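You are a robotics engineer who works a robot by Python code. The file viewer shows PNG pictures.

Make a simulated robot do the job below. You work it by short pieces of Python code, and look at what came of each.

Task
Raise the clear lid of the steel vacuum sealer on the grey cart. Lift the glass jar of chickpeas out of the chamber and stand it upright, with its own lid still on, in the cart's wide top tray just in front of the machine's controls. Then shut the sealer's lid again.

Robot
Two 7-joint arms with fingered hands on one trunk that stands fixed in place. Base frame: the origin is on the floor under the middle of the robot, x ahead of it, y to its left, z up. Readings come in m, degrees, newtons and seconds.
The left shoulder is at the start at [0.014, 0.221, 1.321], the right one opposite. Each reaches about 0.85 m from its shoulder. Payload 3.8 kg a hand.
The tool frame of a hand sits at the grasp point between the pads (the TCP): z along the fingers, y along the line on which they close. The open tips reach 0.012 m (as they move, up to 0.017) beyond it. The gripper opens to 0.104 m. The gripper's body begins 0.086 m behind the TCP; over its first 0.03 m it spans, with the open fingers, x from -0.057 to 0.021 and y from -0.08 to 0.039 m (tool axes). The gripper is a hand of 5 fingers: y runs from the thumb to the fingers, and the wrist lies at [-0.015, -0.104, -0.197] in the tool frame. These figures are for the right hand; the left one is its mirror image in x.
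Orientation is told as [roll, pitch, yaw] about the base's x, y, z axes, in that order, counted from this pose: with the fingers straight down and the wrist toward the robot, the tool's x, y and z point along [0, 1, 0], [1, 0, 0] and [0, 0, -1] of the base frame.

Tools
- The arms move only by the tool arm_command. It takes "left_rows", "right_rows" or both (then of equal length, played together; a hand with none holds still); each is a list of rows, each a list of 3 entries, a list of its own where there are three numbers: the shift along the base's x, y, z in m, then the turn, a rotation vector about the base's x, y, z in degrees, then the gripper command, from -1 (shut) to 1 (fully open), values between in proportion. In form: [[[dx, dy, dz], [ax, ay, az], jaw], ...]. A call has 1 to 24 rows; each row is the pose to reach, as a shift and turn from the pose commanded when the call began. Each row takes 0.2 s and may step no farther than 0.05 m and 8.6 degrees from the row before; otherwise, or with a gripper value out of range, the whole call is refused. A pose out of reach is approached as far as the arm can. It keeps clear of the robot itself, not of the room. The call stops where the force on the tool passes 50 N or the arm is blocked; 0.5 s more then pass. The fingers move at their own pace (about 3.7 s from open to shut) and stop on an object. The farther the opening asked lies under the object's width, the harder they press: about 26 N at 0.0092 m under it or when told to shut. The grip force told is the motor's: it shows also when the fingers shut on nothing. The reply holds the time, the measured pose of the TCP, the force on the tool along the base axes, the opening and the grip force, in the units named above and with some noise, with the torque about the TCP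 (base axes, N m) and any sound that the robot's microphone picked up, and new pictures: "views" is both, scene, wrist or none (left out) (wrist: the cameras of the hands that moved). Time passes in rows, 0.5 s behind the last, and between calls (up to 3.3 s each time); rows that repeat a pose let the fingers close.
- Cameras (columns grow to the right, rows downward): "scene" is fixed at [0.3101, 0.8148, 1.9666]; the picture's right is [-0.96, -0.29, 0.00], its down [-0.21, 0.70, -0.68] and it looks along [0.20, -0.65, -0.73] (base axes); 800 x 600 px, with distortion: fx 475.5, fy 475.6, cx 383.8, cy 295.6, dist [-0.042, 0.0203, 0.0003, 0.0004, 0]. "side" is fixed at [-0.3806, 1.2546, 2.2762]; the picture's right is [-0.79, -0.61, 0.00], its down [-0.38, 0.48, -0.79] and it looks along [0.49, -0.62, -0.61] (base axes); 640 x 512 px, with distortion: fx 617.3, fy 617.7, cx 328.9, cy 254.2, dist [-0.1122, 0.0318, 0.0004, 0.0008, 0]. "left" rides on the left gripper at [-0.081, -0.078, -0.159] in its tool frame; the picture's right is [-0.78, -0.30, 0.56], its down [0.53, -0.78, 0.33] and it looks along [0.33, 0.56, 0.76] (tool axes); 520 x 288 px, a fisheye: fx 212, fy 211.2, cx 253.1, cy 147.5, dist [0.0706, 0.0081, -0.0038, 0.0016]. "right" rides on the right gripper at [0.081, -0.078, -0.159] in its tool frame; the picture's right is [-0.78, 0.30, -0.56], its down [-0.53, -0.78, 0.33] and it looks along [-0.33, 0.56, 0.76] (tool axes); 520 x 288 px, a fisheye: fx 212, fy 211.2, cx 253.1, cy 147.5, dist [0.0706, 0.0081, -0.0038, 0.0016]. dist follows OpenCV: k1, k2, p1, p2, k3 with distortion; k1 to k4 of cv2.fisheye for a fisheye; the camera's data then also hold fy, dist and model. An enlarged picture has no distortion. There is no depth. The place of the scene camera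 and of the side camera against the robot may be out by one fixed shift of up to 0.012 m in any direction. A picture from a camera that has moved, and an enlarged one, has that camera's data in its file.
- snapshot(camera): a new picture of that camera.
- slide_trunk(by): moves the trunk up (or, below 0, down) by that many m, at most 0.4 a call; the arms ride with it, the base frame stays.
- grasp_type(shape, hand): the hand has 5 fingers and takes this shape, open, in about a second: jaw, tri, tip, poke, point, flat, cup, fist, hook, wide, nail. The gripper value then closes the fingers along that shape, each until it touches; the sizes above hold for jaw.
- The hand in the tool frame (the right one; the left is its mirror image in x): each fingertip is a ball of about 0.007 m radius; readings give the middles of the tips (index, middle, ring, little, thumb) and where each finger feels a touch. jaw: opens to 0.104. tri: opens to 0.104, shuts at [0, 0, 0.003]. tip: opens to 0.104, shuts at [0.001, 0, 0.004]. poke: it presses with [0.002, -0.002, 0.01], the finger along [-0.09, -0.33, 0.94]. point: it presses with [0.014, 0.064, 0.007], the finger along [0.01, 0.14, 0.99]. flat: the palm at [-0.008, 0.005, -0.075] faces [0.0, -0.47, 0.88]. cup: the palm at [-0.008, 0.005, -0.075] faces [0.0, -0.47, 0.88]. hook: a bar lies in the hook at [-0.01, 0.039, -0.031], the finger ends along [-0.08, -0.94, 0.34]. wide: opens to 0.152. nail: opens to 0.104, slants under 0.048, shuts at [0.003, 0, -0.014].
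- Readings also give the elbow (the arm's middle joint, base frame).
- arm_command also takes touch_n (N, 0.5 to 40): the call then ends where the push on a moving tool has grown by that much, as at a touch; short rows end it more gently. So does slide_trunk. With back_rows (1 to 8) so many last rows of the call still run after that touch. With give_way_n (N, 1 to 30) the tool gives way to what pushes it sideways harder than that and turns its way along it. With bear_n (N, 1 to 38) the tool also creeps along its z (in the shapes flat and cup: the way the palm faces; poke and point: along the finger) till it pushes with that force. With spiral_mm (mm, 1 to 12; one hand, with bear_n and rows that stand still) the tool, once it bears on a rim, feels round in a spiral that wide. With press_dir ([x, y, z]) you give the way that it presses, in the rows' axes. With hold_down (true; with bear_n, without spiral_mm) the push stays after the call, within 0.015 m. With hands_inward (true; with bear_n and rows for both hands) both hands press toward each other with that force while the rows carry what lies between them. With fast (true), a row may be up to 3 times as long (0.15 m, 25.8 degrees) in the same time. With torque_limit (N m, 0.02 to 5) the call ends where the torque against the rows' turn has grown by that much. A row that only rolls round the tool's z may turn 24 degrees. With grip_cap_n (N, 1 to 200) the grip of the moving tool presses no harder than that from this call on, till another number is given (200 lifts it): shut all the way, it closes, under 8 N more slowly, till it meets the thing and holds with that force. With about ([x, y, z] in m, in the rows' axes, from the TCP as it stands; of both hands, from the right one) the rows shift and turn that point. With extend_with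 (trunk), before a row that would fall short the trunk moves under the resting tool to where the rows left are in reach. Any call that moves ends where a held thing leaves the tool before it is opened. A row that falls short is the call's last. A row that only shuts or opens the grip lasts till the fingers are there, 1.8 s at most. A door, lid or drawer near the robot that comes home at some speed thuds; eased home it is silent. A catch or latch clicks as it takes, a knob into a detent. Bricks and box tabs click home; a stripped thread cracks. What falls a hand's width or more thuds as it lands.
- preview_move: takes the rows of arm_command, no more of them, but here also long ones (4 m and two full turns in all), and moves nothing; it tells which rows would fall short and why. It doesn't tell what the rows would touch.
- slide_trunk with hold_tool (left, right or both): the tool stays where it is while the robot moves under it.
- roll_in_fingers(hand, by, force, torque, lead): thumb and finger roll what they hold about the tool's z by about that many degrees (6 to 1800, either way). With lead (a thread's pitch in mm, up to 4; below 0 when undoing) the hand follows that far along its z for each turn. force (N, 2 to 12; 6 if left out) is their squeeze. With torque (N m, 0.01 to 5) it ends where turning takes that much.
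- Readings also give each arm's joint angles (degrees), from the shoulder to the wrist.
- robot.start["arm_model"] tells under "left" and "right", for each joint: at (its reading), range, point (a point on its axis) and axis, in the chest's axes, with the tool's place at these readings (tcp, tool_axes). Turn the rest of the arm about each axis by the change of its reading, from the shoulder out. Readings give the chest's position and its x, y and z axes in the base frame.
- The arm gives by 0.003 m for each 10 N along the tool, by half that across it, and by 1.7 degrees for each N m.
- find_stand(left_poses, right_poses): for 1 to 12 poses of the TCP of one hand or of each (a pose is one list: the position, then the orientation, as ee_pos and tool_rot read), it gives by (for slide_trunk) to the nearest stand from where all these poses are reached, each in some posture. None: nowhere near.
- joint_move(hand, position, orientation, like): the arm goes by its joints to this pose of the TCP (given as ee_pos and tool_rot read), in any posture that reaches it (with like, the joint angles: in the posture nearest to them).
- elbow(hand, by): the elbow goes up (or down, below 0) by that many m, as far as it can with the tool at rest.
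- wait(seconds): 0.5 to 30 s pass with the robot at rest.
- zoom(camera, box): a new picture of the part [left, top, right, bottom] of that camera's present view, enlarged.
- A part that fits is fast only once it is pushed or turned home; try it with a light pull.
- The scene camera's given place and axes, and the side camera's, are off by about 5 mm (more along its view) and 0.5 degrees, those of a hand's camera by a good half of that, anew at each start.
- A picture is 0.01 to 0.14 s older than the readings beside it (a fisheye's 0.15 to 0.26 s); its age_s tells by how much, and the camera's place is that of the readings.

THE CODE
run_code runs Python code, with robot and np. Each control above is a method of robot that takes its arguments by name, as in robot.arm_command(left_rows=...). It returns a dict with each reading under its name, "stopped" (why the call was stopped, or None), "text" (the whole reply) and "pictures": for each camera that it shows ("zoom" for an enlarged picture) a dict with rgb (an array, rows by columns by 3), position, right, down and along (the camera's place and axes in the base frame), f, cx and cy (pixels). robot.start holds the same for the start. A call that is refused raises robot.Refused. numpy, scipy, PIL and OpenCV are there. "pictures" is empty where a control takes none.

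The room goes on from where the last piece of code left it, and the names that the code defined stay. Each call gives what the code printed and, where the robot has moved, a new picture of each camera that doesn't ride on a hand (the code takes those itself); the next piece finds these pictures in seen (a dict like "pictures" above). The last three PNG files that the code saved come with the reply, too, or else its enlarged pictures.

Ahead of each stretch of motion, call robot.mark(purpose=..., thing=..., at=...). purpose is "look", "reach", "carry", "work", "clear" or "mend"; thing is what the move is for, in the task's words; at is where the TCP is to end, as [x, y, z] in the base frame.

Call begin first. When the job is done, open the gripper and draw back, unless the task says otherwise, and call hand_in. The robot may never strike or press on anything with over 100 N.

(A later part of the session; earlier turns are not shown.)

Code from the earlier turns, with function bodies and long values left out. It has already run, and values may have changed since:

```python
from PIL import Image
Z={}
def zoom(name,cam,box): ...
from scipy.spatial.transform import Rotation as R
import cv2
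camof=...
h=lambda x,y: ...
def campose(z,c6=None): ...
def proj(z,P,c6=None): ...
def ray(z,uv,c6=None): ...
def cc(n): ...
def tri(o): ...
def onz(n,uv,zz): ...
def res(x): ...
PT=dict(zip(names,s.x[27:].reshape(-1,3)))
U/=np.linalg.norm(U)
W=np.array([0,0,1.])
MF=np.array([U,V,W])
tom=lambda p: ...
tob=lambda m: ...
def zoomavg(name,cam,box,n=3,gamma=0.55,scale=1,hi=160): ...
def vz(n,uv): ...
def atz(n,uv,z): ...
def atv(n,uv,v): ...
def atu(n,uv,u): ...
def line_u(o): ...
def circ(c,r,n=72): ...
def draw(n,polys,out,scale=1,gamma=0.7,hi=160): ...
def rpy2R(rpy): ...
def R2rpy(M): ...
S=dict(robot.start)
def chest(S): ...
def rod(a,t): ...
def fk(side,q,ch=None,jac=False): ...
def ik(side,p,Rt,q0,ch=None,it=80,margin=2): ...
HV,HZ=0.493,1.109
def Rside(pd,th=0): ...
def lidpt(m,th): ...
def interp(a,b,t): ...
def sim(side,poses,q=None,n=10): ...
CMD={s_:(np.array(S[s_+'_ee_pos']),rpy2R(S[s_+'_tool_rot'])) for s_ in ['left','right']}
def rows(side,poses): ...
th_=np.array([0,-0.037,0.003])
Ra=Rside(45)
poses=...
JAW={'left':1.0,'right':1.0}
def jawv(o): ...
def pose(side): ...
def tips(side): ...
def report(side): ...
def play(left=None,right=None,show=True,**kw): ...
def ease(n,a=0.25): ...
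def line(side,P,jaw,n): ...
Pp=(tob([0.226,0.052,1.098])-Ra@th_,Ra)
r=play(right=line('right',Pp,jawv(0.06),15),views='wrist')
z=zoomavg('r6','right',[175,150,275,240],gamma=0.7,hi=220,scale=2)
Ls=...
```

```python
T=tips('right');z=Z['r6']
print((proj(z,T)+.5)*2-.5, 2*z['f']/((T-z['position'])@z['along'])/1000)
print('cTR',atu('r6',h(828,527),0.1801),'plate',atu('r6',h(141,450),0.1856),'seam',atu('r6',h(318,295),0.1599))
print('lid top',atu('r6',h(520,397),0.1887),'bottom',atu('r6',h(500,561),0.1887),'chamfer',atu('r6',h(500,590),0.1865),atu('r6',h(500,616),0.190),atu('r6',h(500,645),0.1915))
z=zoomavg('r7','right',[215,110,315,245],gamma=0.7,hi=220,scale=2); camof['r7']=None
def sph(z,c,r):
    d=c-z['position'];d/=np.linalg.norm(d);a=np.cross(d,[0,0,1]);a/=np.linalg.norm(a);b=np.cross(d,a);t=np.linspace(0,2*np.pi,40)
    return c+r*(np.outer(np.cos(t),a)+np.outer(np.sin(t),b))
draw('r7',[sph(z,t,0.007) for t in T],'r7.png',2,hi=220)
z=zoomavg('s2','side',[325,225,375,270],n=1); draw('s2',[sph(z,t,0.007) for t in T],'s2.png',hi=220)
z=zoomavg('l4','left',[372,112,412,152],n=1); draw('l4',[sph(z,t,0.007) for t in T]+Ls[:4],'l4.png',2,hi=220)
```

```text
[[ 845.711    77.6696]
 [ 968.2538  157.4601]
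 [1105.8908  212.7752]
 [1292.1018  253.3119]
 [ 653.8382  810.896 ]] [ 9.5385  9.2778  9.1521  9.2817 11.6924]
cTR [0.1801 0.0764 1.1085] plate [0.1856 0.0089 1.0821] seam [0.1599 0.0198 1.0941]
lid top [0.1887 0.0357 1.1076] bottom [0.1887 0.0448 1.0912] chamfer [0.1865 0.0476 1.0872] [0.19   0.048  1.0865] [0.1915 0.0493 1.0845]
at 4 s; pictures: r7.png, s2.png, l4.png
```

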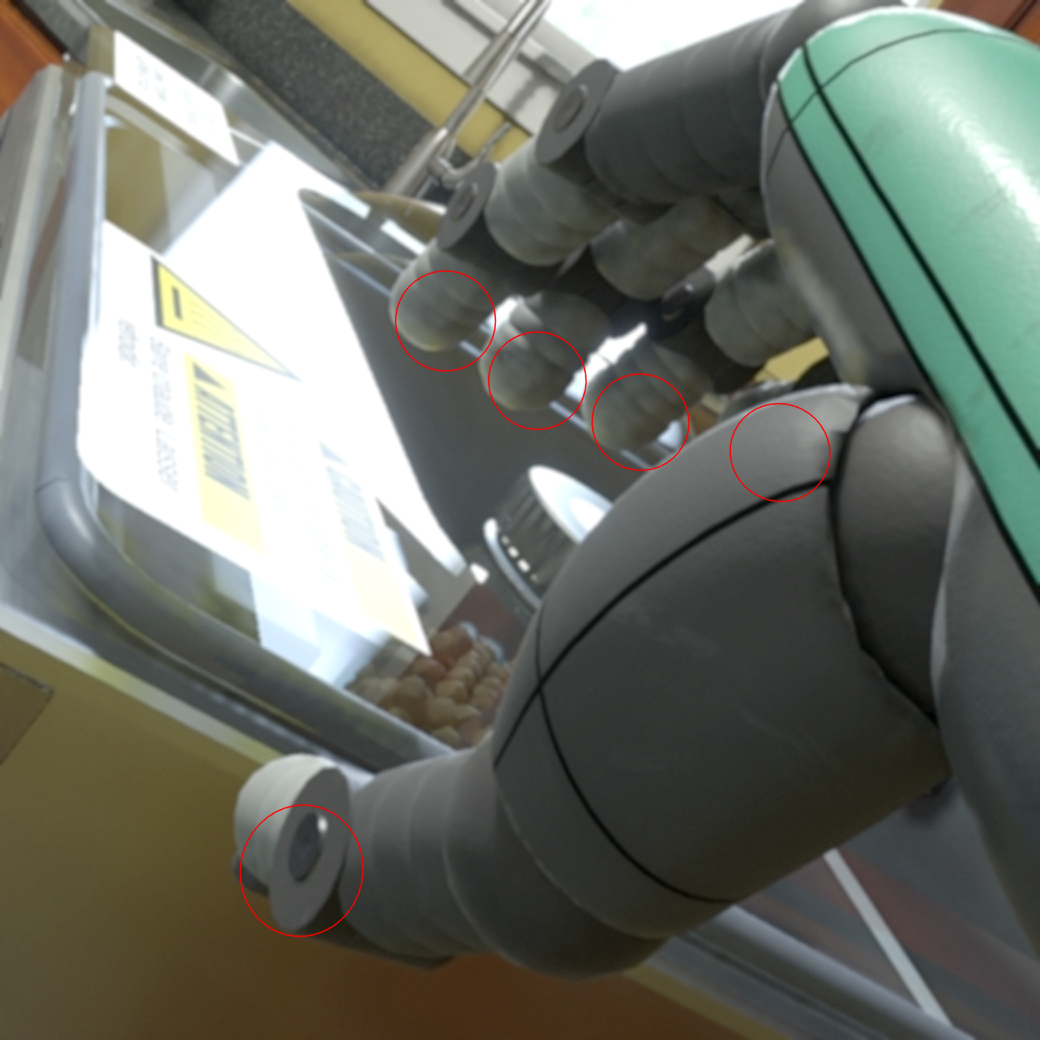

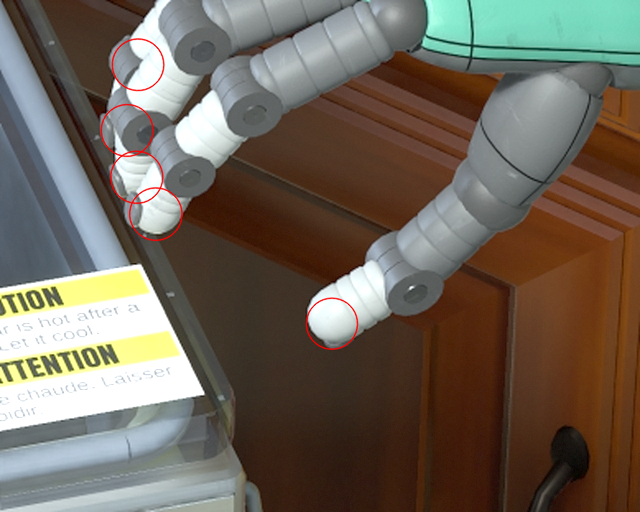

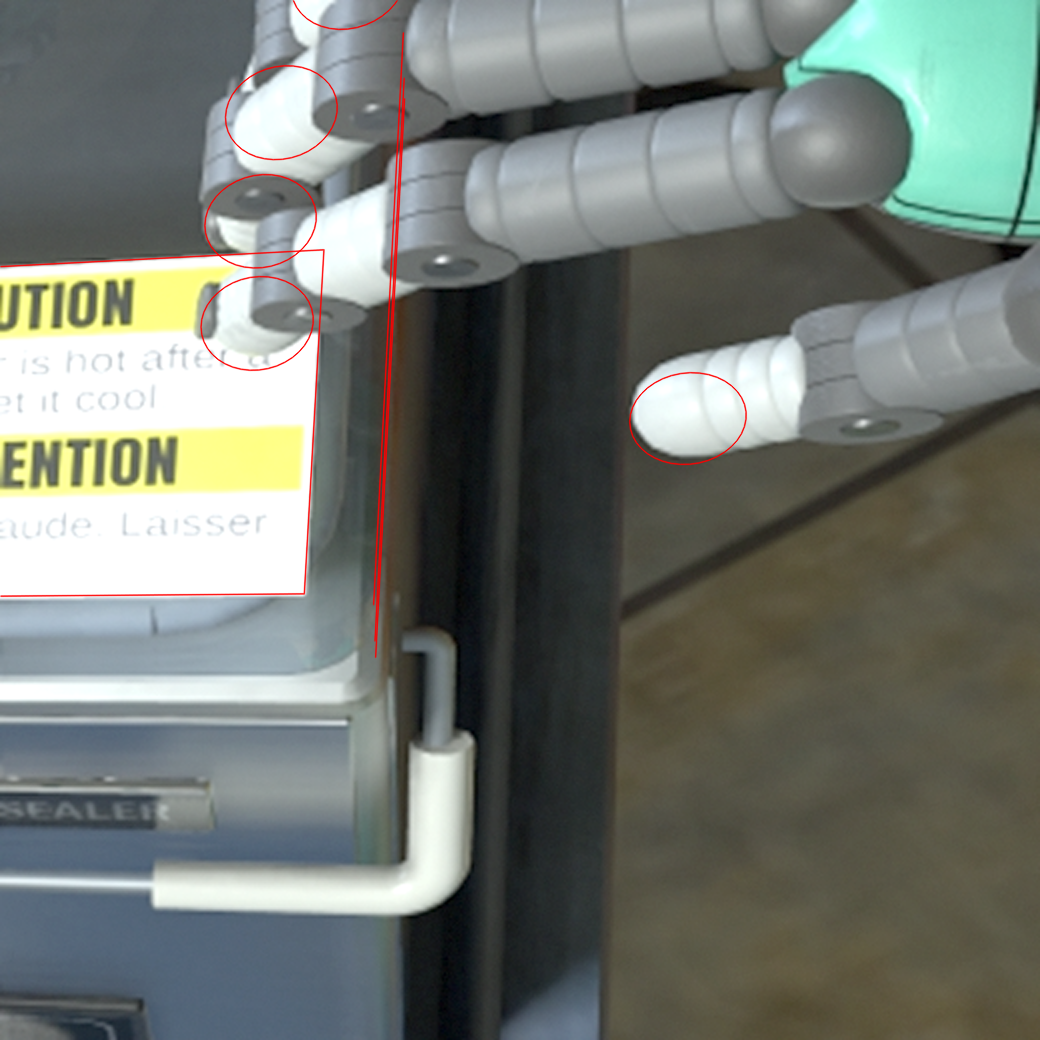

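```python
th_=np.array([-0.0003,-0.0381,0.0036])
def thumbpose(m,pd,th=0,o=0.06):
    Rt=Rside(pd,th);t=np.array([-0.0003,-(o/2+0.0081),0.0036]);return (lidpt(m,th)-Rt@t,Rt,jawv(o))
P=[thumbpose([u,0.052,z],45) for u,z in [(0.221,1.095),(0.214,1.092),(0.207,1.0895),(0.202,1.0885),(0.199,1.0885),(0.197,1.0885),(0.1955,1.0885),(0.194,1.0885),(0.193,1.0885),(0.192,1.0885)]]
r=play(right=P,touch_n=14)
def look(box_side=[315,225,375,275],box_r=[175,150,275,240]):
    zoomavg('s2','side',box_side,n=1,hi=220,gamma=0.7)
    zoomavg('r6','right',box_r,n=1,gamma=0.7,hi=220,scale=2); camof['r6']=None
look()
```

```text
right t 6.2 stopped None tcp_m [0.1692 0.0528 1.1181] rot [0.0, -44.8, 53.5] F_m [3.2202 0.0115 1.7   ] open 0.0612 grip 0.0
 tips_m [[0.1406, 0.0467, 1.1413], [0.1403, 0.0637, 1.1415], [0.1423, 0.0799, 1.1453], [0.1501, 0.0963, 1.1544], [0.1963, 0.0532, 1.0883]]
time: 6.2
left_ee_pos: [0.3262, 0.2804, 1.6142]
left_tool_rot: [-0.1, 0.0, 0.0]
left_contact_force: [-0.3, 0.7, 0.3]
left_ft_torque: [0.0, 0.02, 0.0]
left_opening: 0.1037
left_finger_force: 0.1
left_shape: jaw
left_fingertips: [[-0.0054, 0.0585, 0.0033], [0.0107, 0.0588, 0.0036], [0.027, 0.0607, 0.0005], [0.0429, 0.057, -0.0186], [0.0, -0.0594, 0.0018]]
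left_joint angles: [-0.9, 139.2, 54.0, 71.4, 124.1, -103.4, 22.5]
left_elbow: [0.0381, 0.392, 1.5575]
right_ee_pos: [0.5217, 0.0501, 1.1181]
right_tool_rot: [0.0, -44.8, 53.5]
right_contact_force: [-1.9, -2.6, 1.7]
right_ft_torque: [-0.05, 0.08, 0.01]
right_opening: 0.0612
right_finger_force: 0.0
right_shape: jaw
right_fingertips: [[0.0062, 0.0366, 0.0037], [-0.0108, 0.037, 0.0038], [-0.027, 0.0383, -0.0003], [-0.0434, 0.0392, -0.0122], [-0.0004, -0.0402, 0.0021]]
right_touch: [-, -, -, -, [-0.0004, -0.0351, 0.0062]]
right_joint angles: [57.7, 42.3, -73.4, 104.6, -148.5, 9.4, -145.7]
right_elbow: [0.2146, -0.3954, 1.2011]
right joints allow a turn about the tool's z of: [30.0, -100.0]
trunk travel left (down, up): [-0.391, 0.066]
chest position: [-0.0265, -0.0013, 1.3211]
chest axes: [[0.9999, -0.0001, -0.0124], [0.0001, 1.0, 0.0003], [0.0124, -0.0003, 0.9999]]
at 6 s; pictures: scene, side, s2.png, r6.png
```

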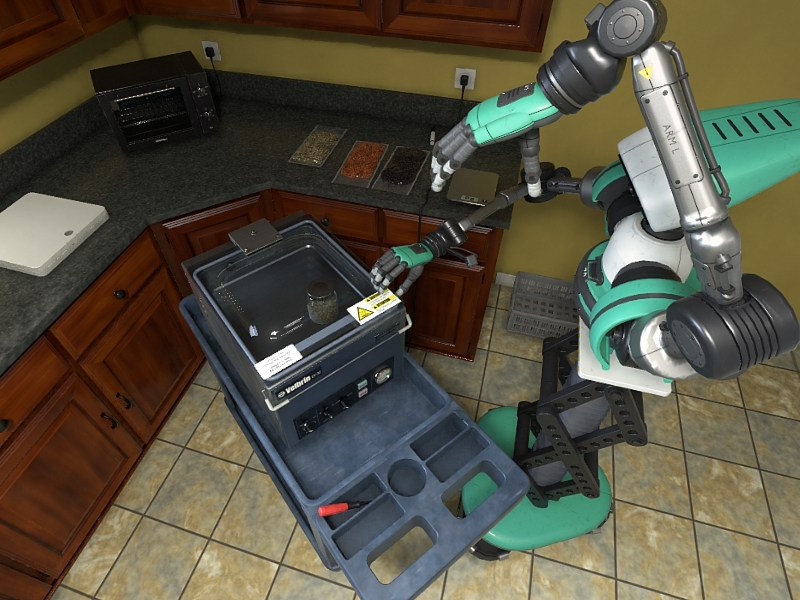

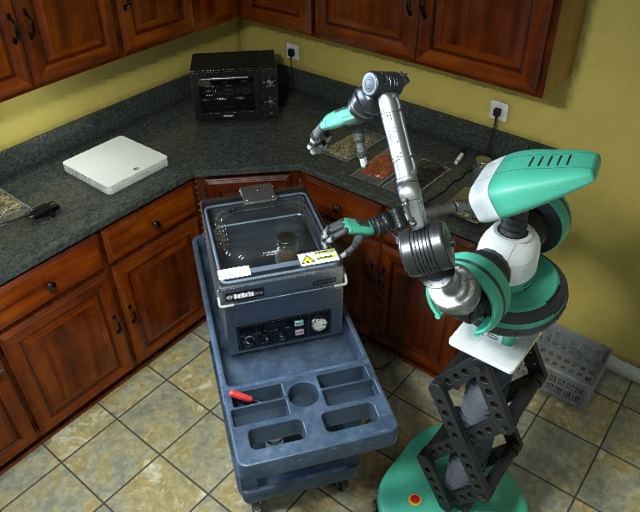

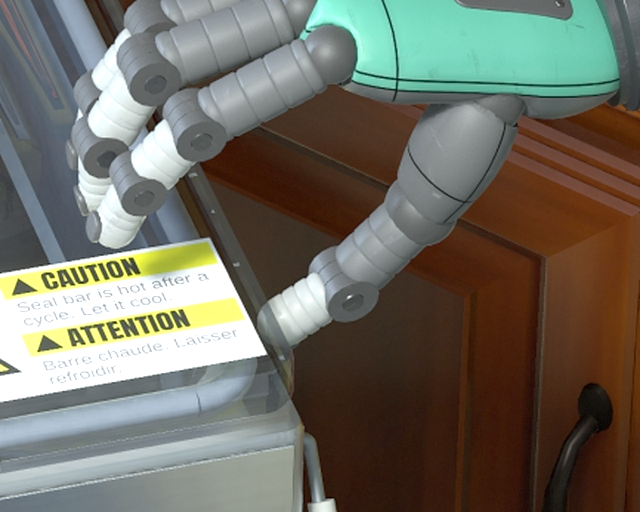

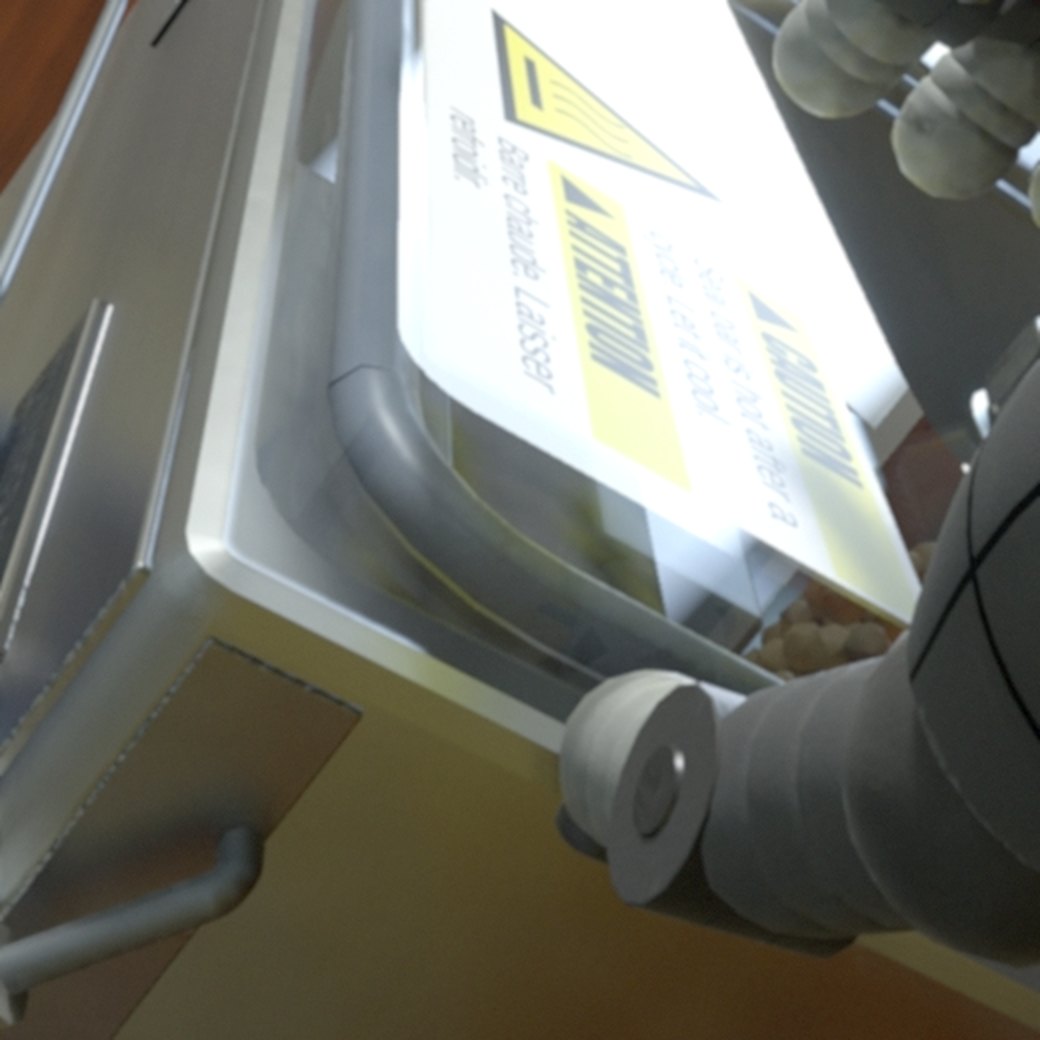

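```python
robot.mark(purpose='work',thing="clear lid of the vacuum sealer",at=thumbpose([0.185,0.052,1.0885],45,2.6)[0].tolist())
P=[thumbpose([u,0.052,1.0885],45,t) for u,t in [(0.190,0),(0.1875,0),(0.186,0.1),(0.185,0.4),(0.185,0.9),(0.185,1.5),(0.185,2.1),(0.185,2.6)]]
def rt(side='right'):
    print('\n'.join(l for l in S['text'].split('\n') if not l.startswith(('left' if side=='right' else 'right','chest axes','trunk'))))
r=play(right=P,show=False);rt()
look()
```

```text
right t 8.3 stopped None tcp_m [0.1666 0.0552 1.1338] rot [4.2, -44.3, 50.5] F_m [ 9.758  -0.2665 -4.2   ] open 0.0637 grip 0.1
 tips_m [[0.1379, 0.0503, 1.157], [0.1376, 0.0673, 1.1564], [0.1396, 0.0836, 1.1593], [0.1473, 0.1005, 1.1676], [0.1951, 0.0548, 1.1009]]
time: 8.3
right_ee_pos: [0.5251, 0.0508, 1.1338]
right_tool_rot: [4.2, -44.3, 50.5]
right_contact_force: [-6.0, -7.7, -4.2]
right_ft_torque: [-0.16, 0.07, 0.04]
right_opening: 0.0637
right_finger_force: 0.1
right_shape: jaw
right_fingertips: [[0.0062, 0.0366, 0.0037], [-0.0108, 0.037, 0.0038], [-0.027, 0.0383, -0.0003], [-0.0434, 0.0392, -0.0122], [-0.0015, -0.0433, 0.0036]]
right_touch: [-, -, -, -, [-0.001, -0.0397, 0.0073]]
right_joint angles: [61.5, 42.2, -75.1, 104.4, -144.4, 10.3, -144.1]
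right_elbow: [0.2224, -0.3919, 1.2148]
right joints allow a turn about the tool's z of: [30.0, -110.0]
chest position: [-0.0271, -0.0018, 1.3206]
at 8 s; pictures: scene, side, s2.png, r6.png
```

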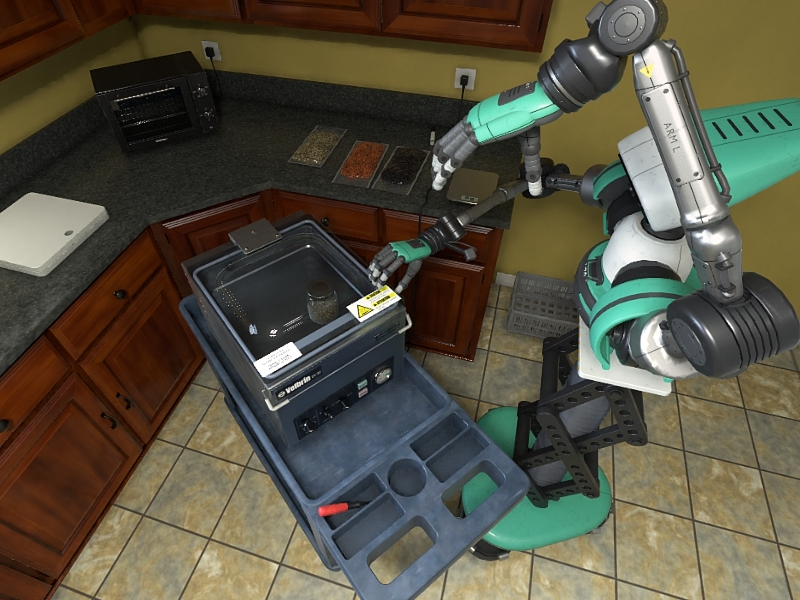

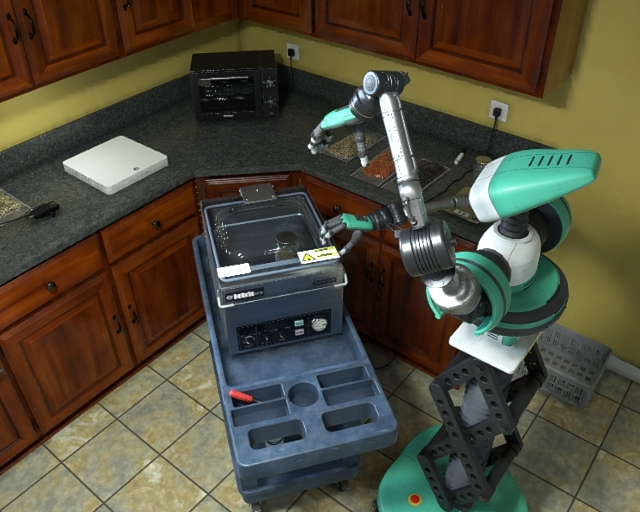

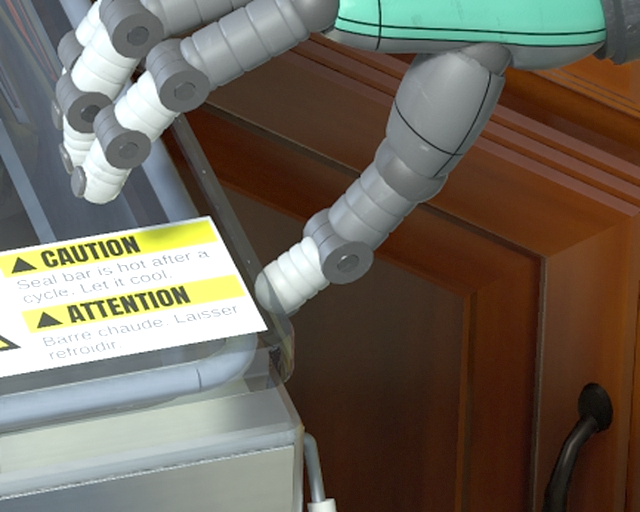

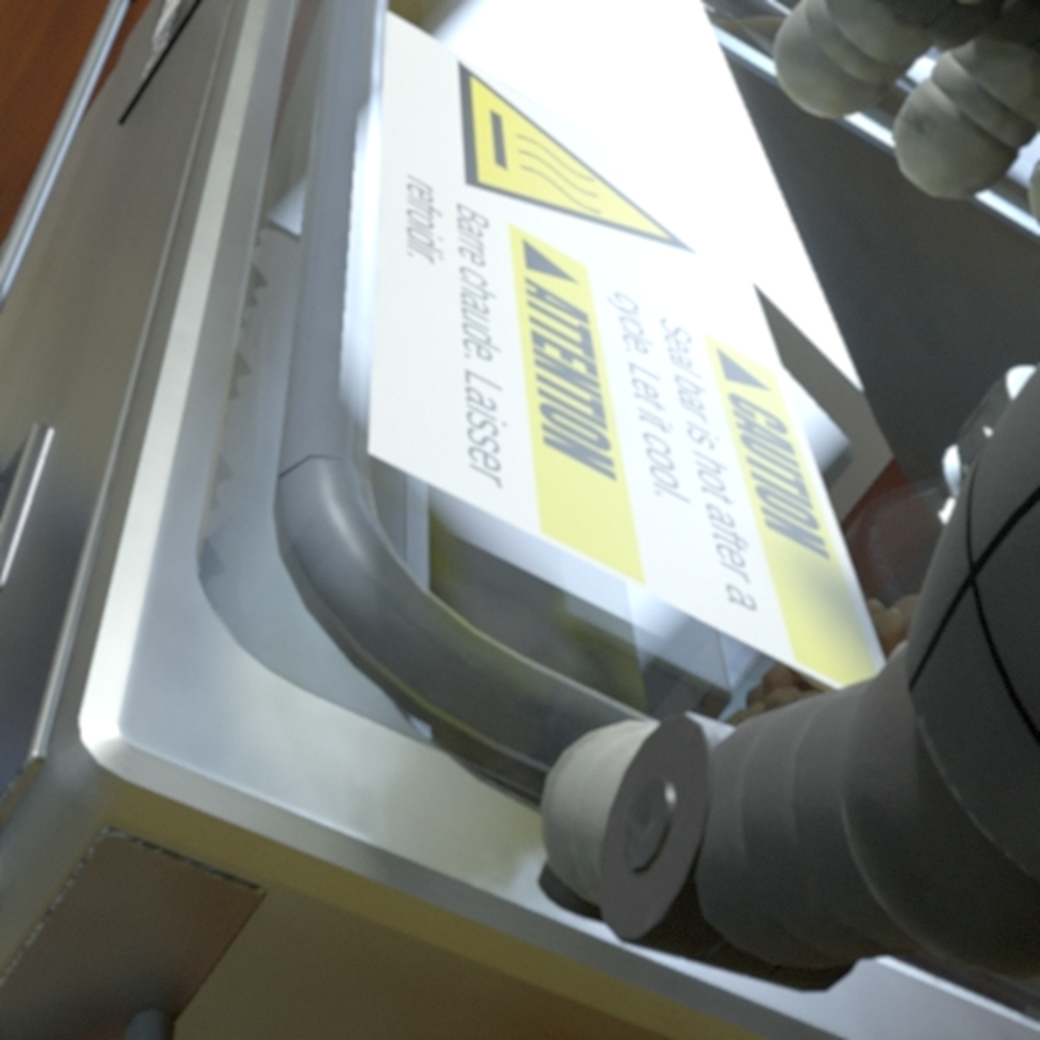

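```python
from scipy.optimize import minimize_scalar
def tolid(p,th):
    Hh=tob([0,HV,HZ]);return tom(Hh+(np.array(p)-Hh)@rod(-U,np.radians(th)))
def ang(n,uv,key):
    m=tom(PT[key]);f=lambda t:np.linalg.norm(proj(Z[n],lidpt(m,t),cc(n))-uv)
    ts=np.arange(-2,100,0.05);e=[f(t) for t in ts];i=np.argmin(e);return ts[i],e[i]
a,e=ang('s2',(267,331),'cBR');print(a,e,ang('s2',(269,355),'cBR'))
print(tolid(tips('right')[4],a))
print(atu('r6',h(370,454),0.1805),tom(lidpt(tom(PT['cBR']),a)))
P=[]
for t in ease(12):
    P.append(thumbpose([0.185+0.0015*t,0.052,1.0885],45-32*t,2.6+7*t))
sim('right',P[3::4]);print(robot.preview_move(right_rows=rows('right',P))['text'])
```

```text
1.0500000000000025 0.8478637677425358 (np.float64(-0.04999999999999827), np.float64(3.115252338087211))
[0.1951 0.0551 1.0929]
[0.1805 0.0182 1.1172] [0.1801 0.0218 1.116 ]
[  50.   41.  -64.  105. -151.    4. -144.] 0.0 elbow [ 0.2025 -0.3932  1.1745] wrist [ 0.4078 -0.1362  1.1869]
[  35.   36.  -50.  105. -155.   -6. -148.] 0.0 elbow [ 0.1692 -0.3756  1.1241] wrist [ 0.4    -0.1434  1.1587]
[  29.   32.  -44.  103. -155.  -13. -151.] 0.0001 elbow [ 0.1528 -0.3582  1.1003] wrist [ 0.3972 -0.1413  1.1407]
every row is in reach
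right fingertips at the last pose, as now bent (base frame): [[0.529, 0.044, 1.236], [0.542, 0.034, 1.233], [0.553, 0.022, 1.232], [0.56, 0.003, 1.233], [0.513, 0.033, 1.158]]
at 8 s; pictures: scene, side
```

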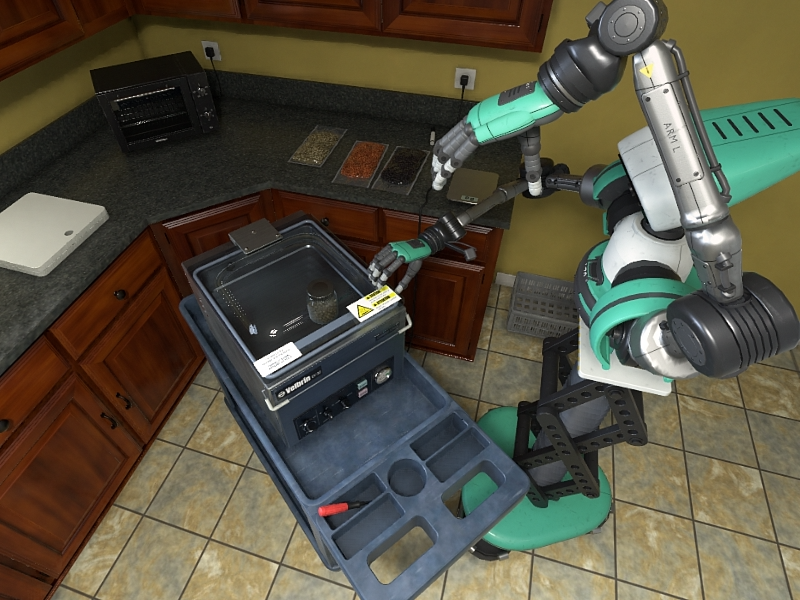

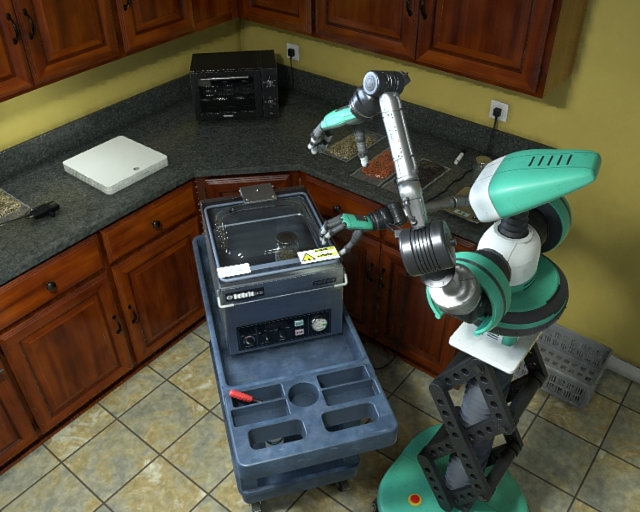

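```python
robot.mark(purpose='work',thing="clear lid of the vacuum sealer",at=P[-1][0].tolist())
r=play(right=P,show=False);rt()
look([310,210,370,260])
```

```text
right t 11.2 stopped None tcp_m [0.1884 0.0636 1.2023] rot [35.6, -73.6, 19.0] F_m [13.1605  0.0034  2.2   ] open 0.057 grip 0.0
 tips_m [[0.1763, 0.0632, 1.2376], [0.1761, 0.08, 1.2351], [0.1798, 0.0964, 1.2347], [0.1913, 0.1131, 1.2356], [0.1932, 0.0578, 1.1703]]
time: 11.2
right_ee_pos: [0.519, 0.0283, 1.2023]
right_tool_rot: [35.6, -73.6, 19.0]
right_contact_force: [-7.8, -10.6, 2.2]
right_ft_torque: [-0.34, 0.24, 0.03]
right_opening: 0.057
right_finger_force: 0.0
right_shape: jaw
right_fingertips: [[0.0062, 0.0366, 0.0037], [-0.0108, 0.037, 0.0038], [-0.027, 0.0383, -0.0003], [-0.0434, 0.0392, -0.0122], [0.0004, -0.0327, 0.0029]]
right_touch: [-, -, -, -, [0.0015, -0.0316, 0.0077]]
right_joint angles: [29.1, 33.9, -44.6, 104.5, -151.5, -13.3, -153.1]
right_elbow: [0.1543, -0.3679, 1.1083]
right joints allow a turn about the tool's z of: [40.0, -70.0]
chest position: [-0.0273, -0.003, 1.3209]
at 12 s; pictures: scene, side, s2.png, r6.png
```

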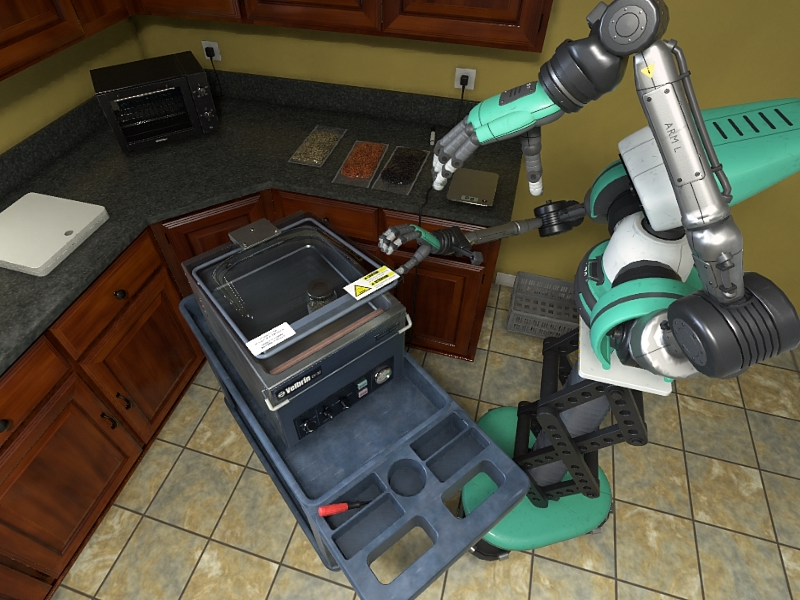

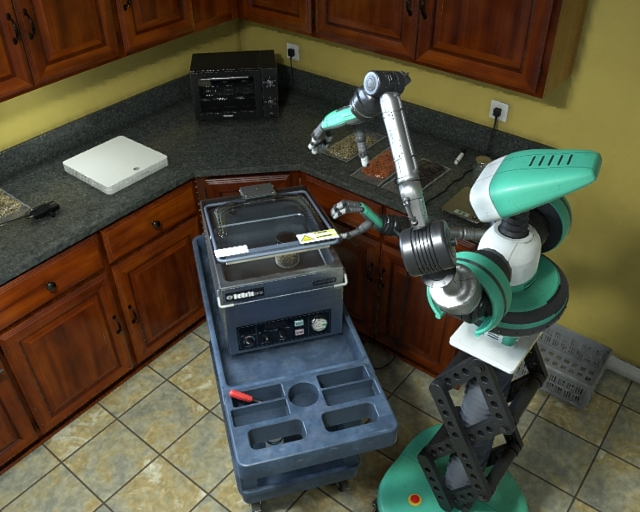

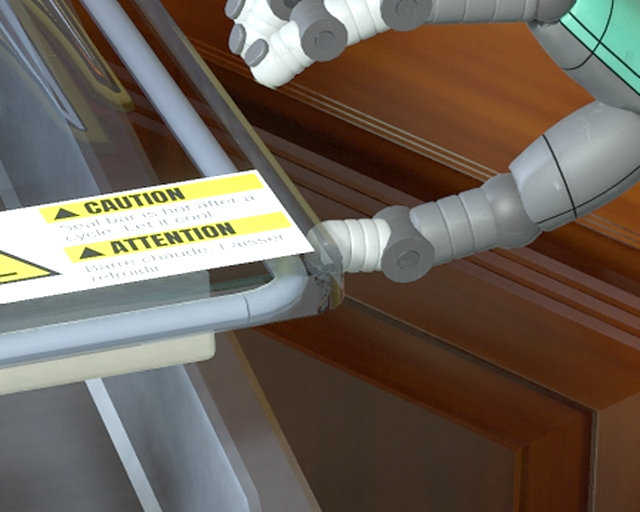

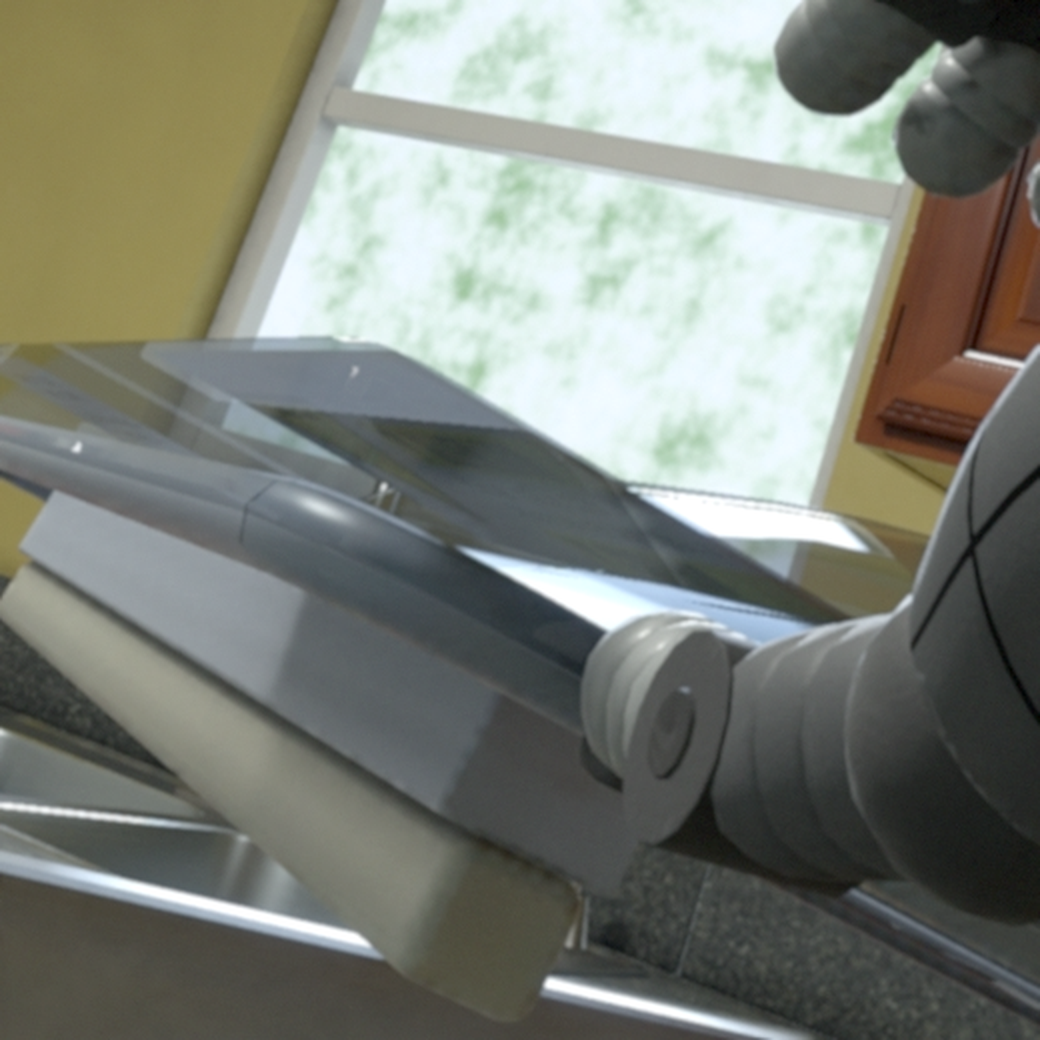

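```python
a,e=ang('s2',(315,251),'cBR');print(a,e);print(tolid(tips('right'),a))
P=[thumbpose([u,0.052,1.0885],pd,t,o) for u,pd,t,o in [(0.187,15,9.8,0.054),(0.188,18,10.0,0.048),(0.190,21,10.2,0.043),(0.193,23,10.3,0.04),(0.196,24,10.3,0.04),(0.199,24,10.3,0.04)]]
robot.mark(purpose='work',thing="clear lid of the vacuum sealer",at=P[-1][0].tolist())
r=play(right=P,show=False);rt()
look([310,205,370,255])
```

```text
10.850000000000012 1.5313699715691866
[[0.1763 0.0467 1.1544]
 [0.1761 0.0637 1.1552]
 [0.1798 0.0798 1.1578]
 [0.1913 0.0961 1.1618]
 [0.1932 0.0541 1.0873]]
right t 13.1 stopped None tcp_m [0.1902 0.0612 1.1951] rot [24.7, -64.2, 31.1] F_m [-0.4274  1.4238 -0.6   ] open 0.0397 grip 0.0
 tips_m [[0.1758, 0.0596, 1.2186], [0.1758, 0.0765, 1.2165], [0.1789, 0.0919, 1.2154], [0.1892, 0.1095, 1.2189], [0.1982, 0.0565, 1.1703]]
time: 13.1
right_ee_pos: [0.516, 0.0282, 1.1951]
right_tool_rot: [24.7, -64.2, 31.1]
right_contact_force: [1.4, -0.5, -0.6]
right_ft_torque: [-0.01, -0.01, 0.0]
right_opening: 0.0397
right_finger_force: 0.0
right_shape: jaw
right_fingertips: [[0.0059, 0.0267, 0.004], [-0.0111, 0.0276, 0.0037], [-0.0265, 0.028, 0.0001], [-0.0431, 0.0299, -0.012], [0.0001, -0.0263, 0.0029]]
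right_joint angles: [35.5, 40.2, -49.2, 108.6, -148.7, -3.4, -148.1]
right_elbow: [0.1656, -0.3924, 1.1362]
right joints allow a turn about the tool's z of: [40.0, -90.0]
chest position: [-0.0271, -0.0003, 1.321]
at 13 s; pictures: scene, side, s2.png, r6.png
```

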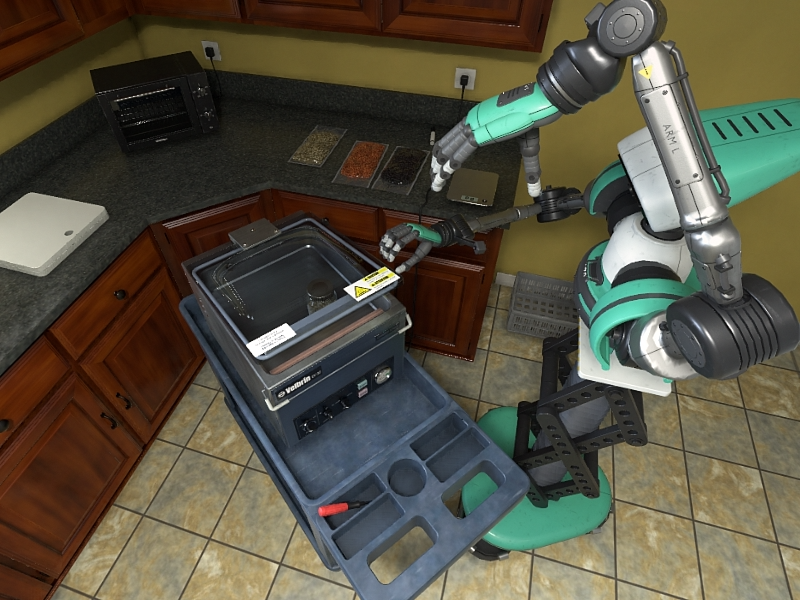

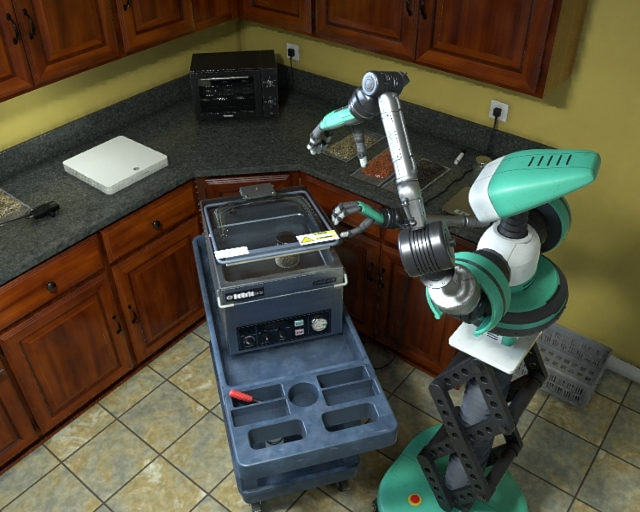

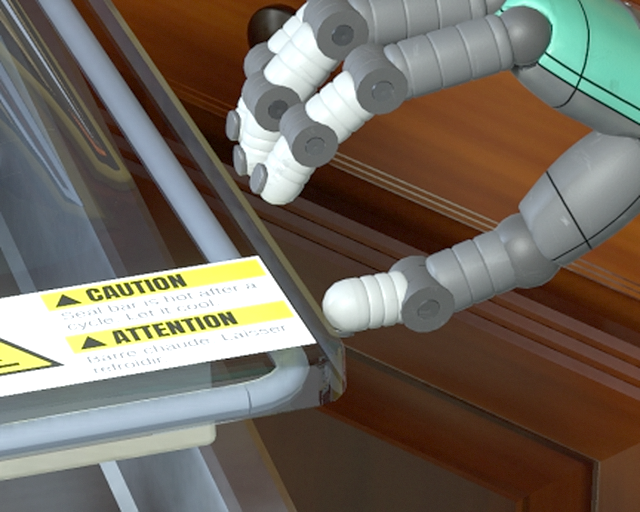

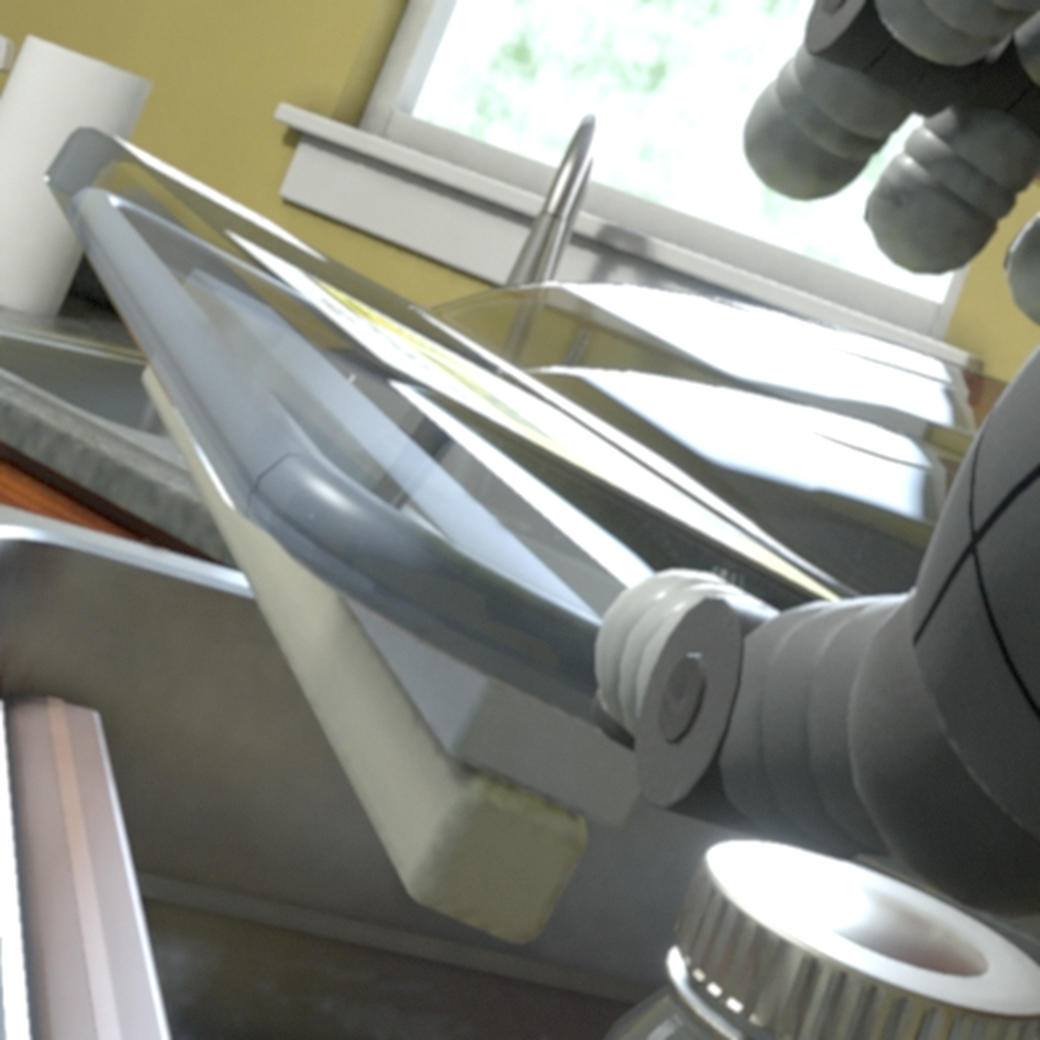

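```python
old=Z['s2']['rgb'].copy()
z=robot.zoom(camera='side',box=[310,205,370,255])['pictures']['zoom']
m=cv2.matchTemplate(z['rgb'],old[250:360,100:325],cv2.TM_CCOEFF_NORMED);loc=cv2.minMaxLoc(m)[3];print(loc)
a,e=ang('s2',(317+loc[0]-100,342+loc[1]-250),'cBR');print(a,e,tolid(tips('right'),a))
print('bar end',tolid(tri({'s2':(213,424),'r6':h(470,775)}),a))
if abs(loc[1]-250)<4:
    P=[thumbpose([u,0.052,zz],pd,a,0.04) for u,zz,pd in [(0.1995,1.083,23),(0.198,1.076,21),(0.192,1.0725,19),(0.184,1.072,17),(0.179,1.072,15.5),(0.177,1.073,15)]]
    robot.mark(purpose='reach',thing="clear lid of the vacuum sealer",at=P[-1][0].tolist())
    r=play(right=P,show=False);rt()
    P=[thumbpose([0.177,0.052,1.073+0.005*min(1,3*t)],15-3*t,a+(42-a)*t,0.04-0.01*min(1,4*t)) for t in ease(14)]
    robot.mark(purpose='work',thing="clear lid of the vacuum sealer",at=P[-1][0].tolist())
    if np.linalg.norm(S['right_contact_force'])<5:
        r=play(right=P,show=False);rt()
look([230,110,370,230])
```

```text
(100, 250)
9.30000000000001 1.9300262734223435 [[0.1758 0.0476 1.1471]
 [0.1758 0.0646 1.1477]
 [0.1789 0.08   1.1492]
 [0.1892 0.0967 1.1555]
 [0.1982 0.0524 1.099 ]]
bar end [0.1567 0.0559 1.0714]
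right t 14.6 stopped None tcp_m [0.1733 0.0579 1.1722] rot [32.4, -72.2, 22.3] F_m [0.8433 0.3725 0.4   ] open 0.0397 grip 0.0
 tips_m [[0.1623, 0.056, 1.1983], [0.1625, 0.0731, 1.1957], [0.166, 0.0885, 1.1945], [0.1772, 0.1057, 1.1967], [0.1774, 0.0533, 1.1451]]
time: 14.6
right_ee_pos: [0.5234, 0.0438, 1.1722]
right_tool_rot: [32.4, -72.2, 22.3]
right_contact_force: [-0.2, -0.9, 0.4]
right_ft_torque: [0.04, 0.0, -0.03]
right_opening: 0.0397
right_finger_force: 0.0
right_shape: jaw
right_fingertips: [[0.0062, 0.0274, 0.0039], [-0.0111, 0.0276, 0.0037], [-0.0265, 0.028, 0.0001], [-0.0431, 0.0299, -0.012], [0.0001, -0.0276, 0.0032]]
right_joint angles: [29.5, 31.9, -47.3, 100.6, -152.6, -15.0, -154.0]
right_elbow: [0.1541, -0.3585, 1.102]
right joints allow a turn about the tool's z of: [40.0, -60.0]
chest position: [-0.027, 0.0001, 1.321]
right t 17.9 stopped None tcp_m [0.1748 0.1609 1.3998] rot [77.0, -46.5, -18.7] F_m [-0.0203  2.2203  2.    ] open 0.0309 grip 0.0
 tips_m [[0.1657, 0.171, 1.4205], [0.1667, 0.1843, 1.4083], [0.17, 0.1962, 1.3982], [0.1818, 0.211, 1.3899], [0.177, 0.145, 1.383]]
time: 17.9
right_ee_pos: [0.6054, -0.0185, 1.3998]
right_tool_rot: [77.0, -46.5, -18.7]
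right_contact_force: [1.8, -1.3, 2.0]
right_ft_torque: [-0.01, 0.01, -0.02]
right_opening: 0.0309
right_finger_force: 0.0
right_shape: jaw
right_fingertips: [[0.0064, 0.0236, 0.0043], [-0.0116, 0.0232, 0.0034], [-0.0273, 0.023, 0.0], [-0.0438, 0.0242, -0.0123], [0.0005, -0.0231, 0.0027]]
right_touch: [[0.0067, 0.0185, 0.0047], [-0.0103, 0.0166, 0.0053], -, -, -]
right_joint angles: [46.5, 20.9, -24.8, 100.2, -136.1, 22.6, -135.0]
right_elbow: [0.2326, -0.3137, 1.1446]
right joints allow a turn about the tool's z of: [320.0, -10.0]
chest position: [-0.0266, -0.0, 1.321]
at 18 s; pictures: scene, side, s2.png, r6.png
```

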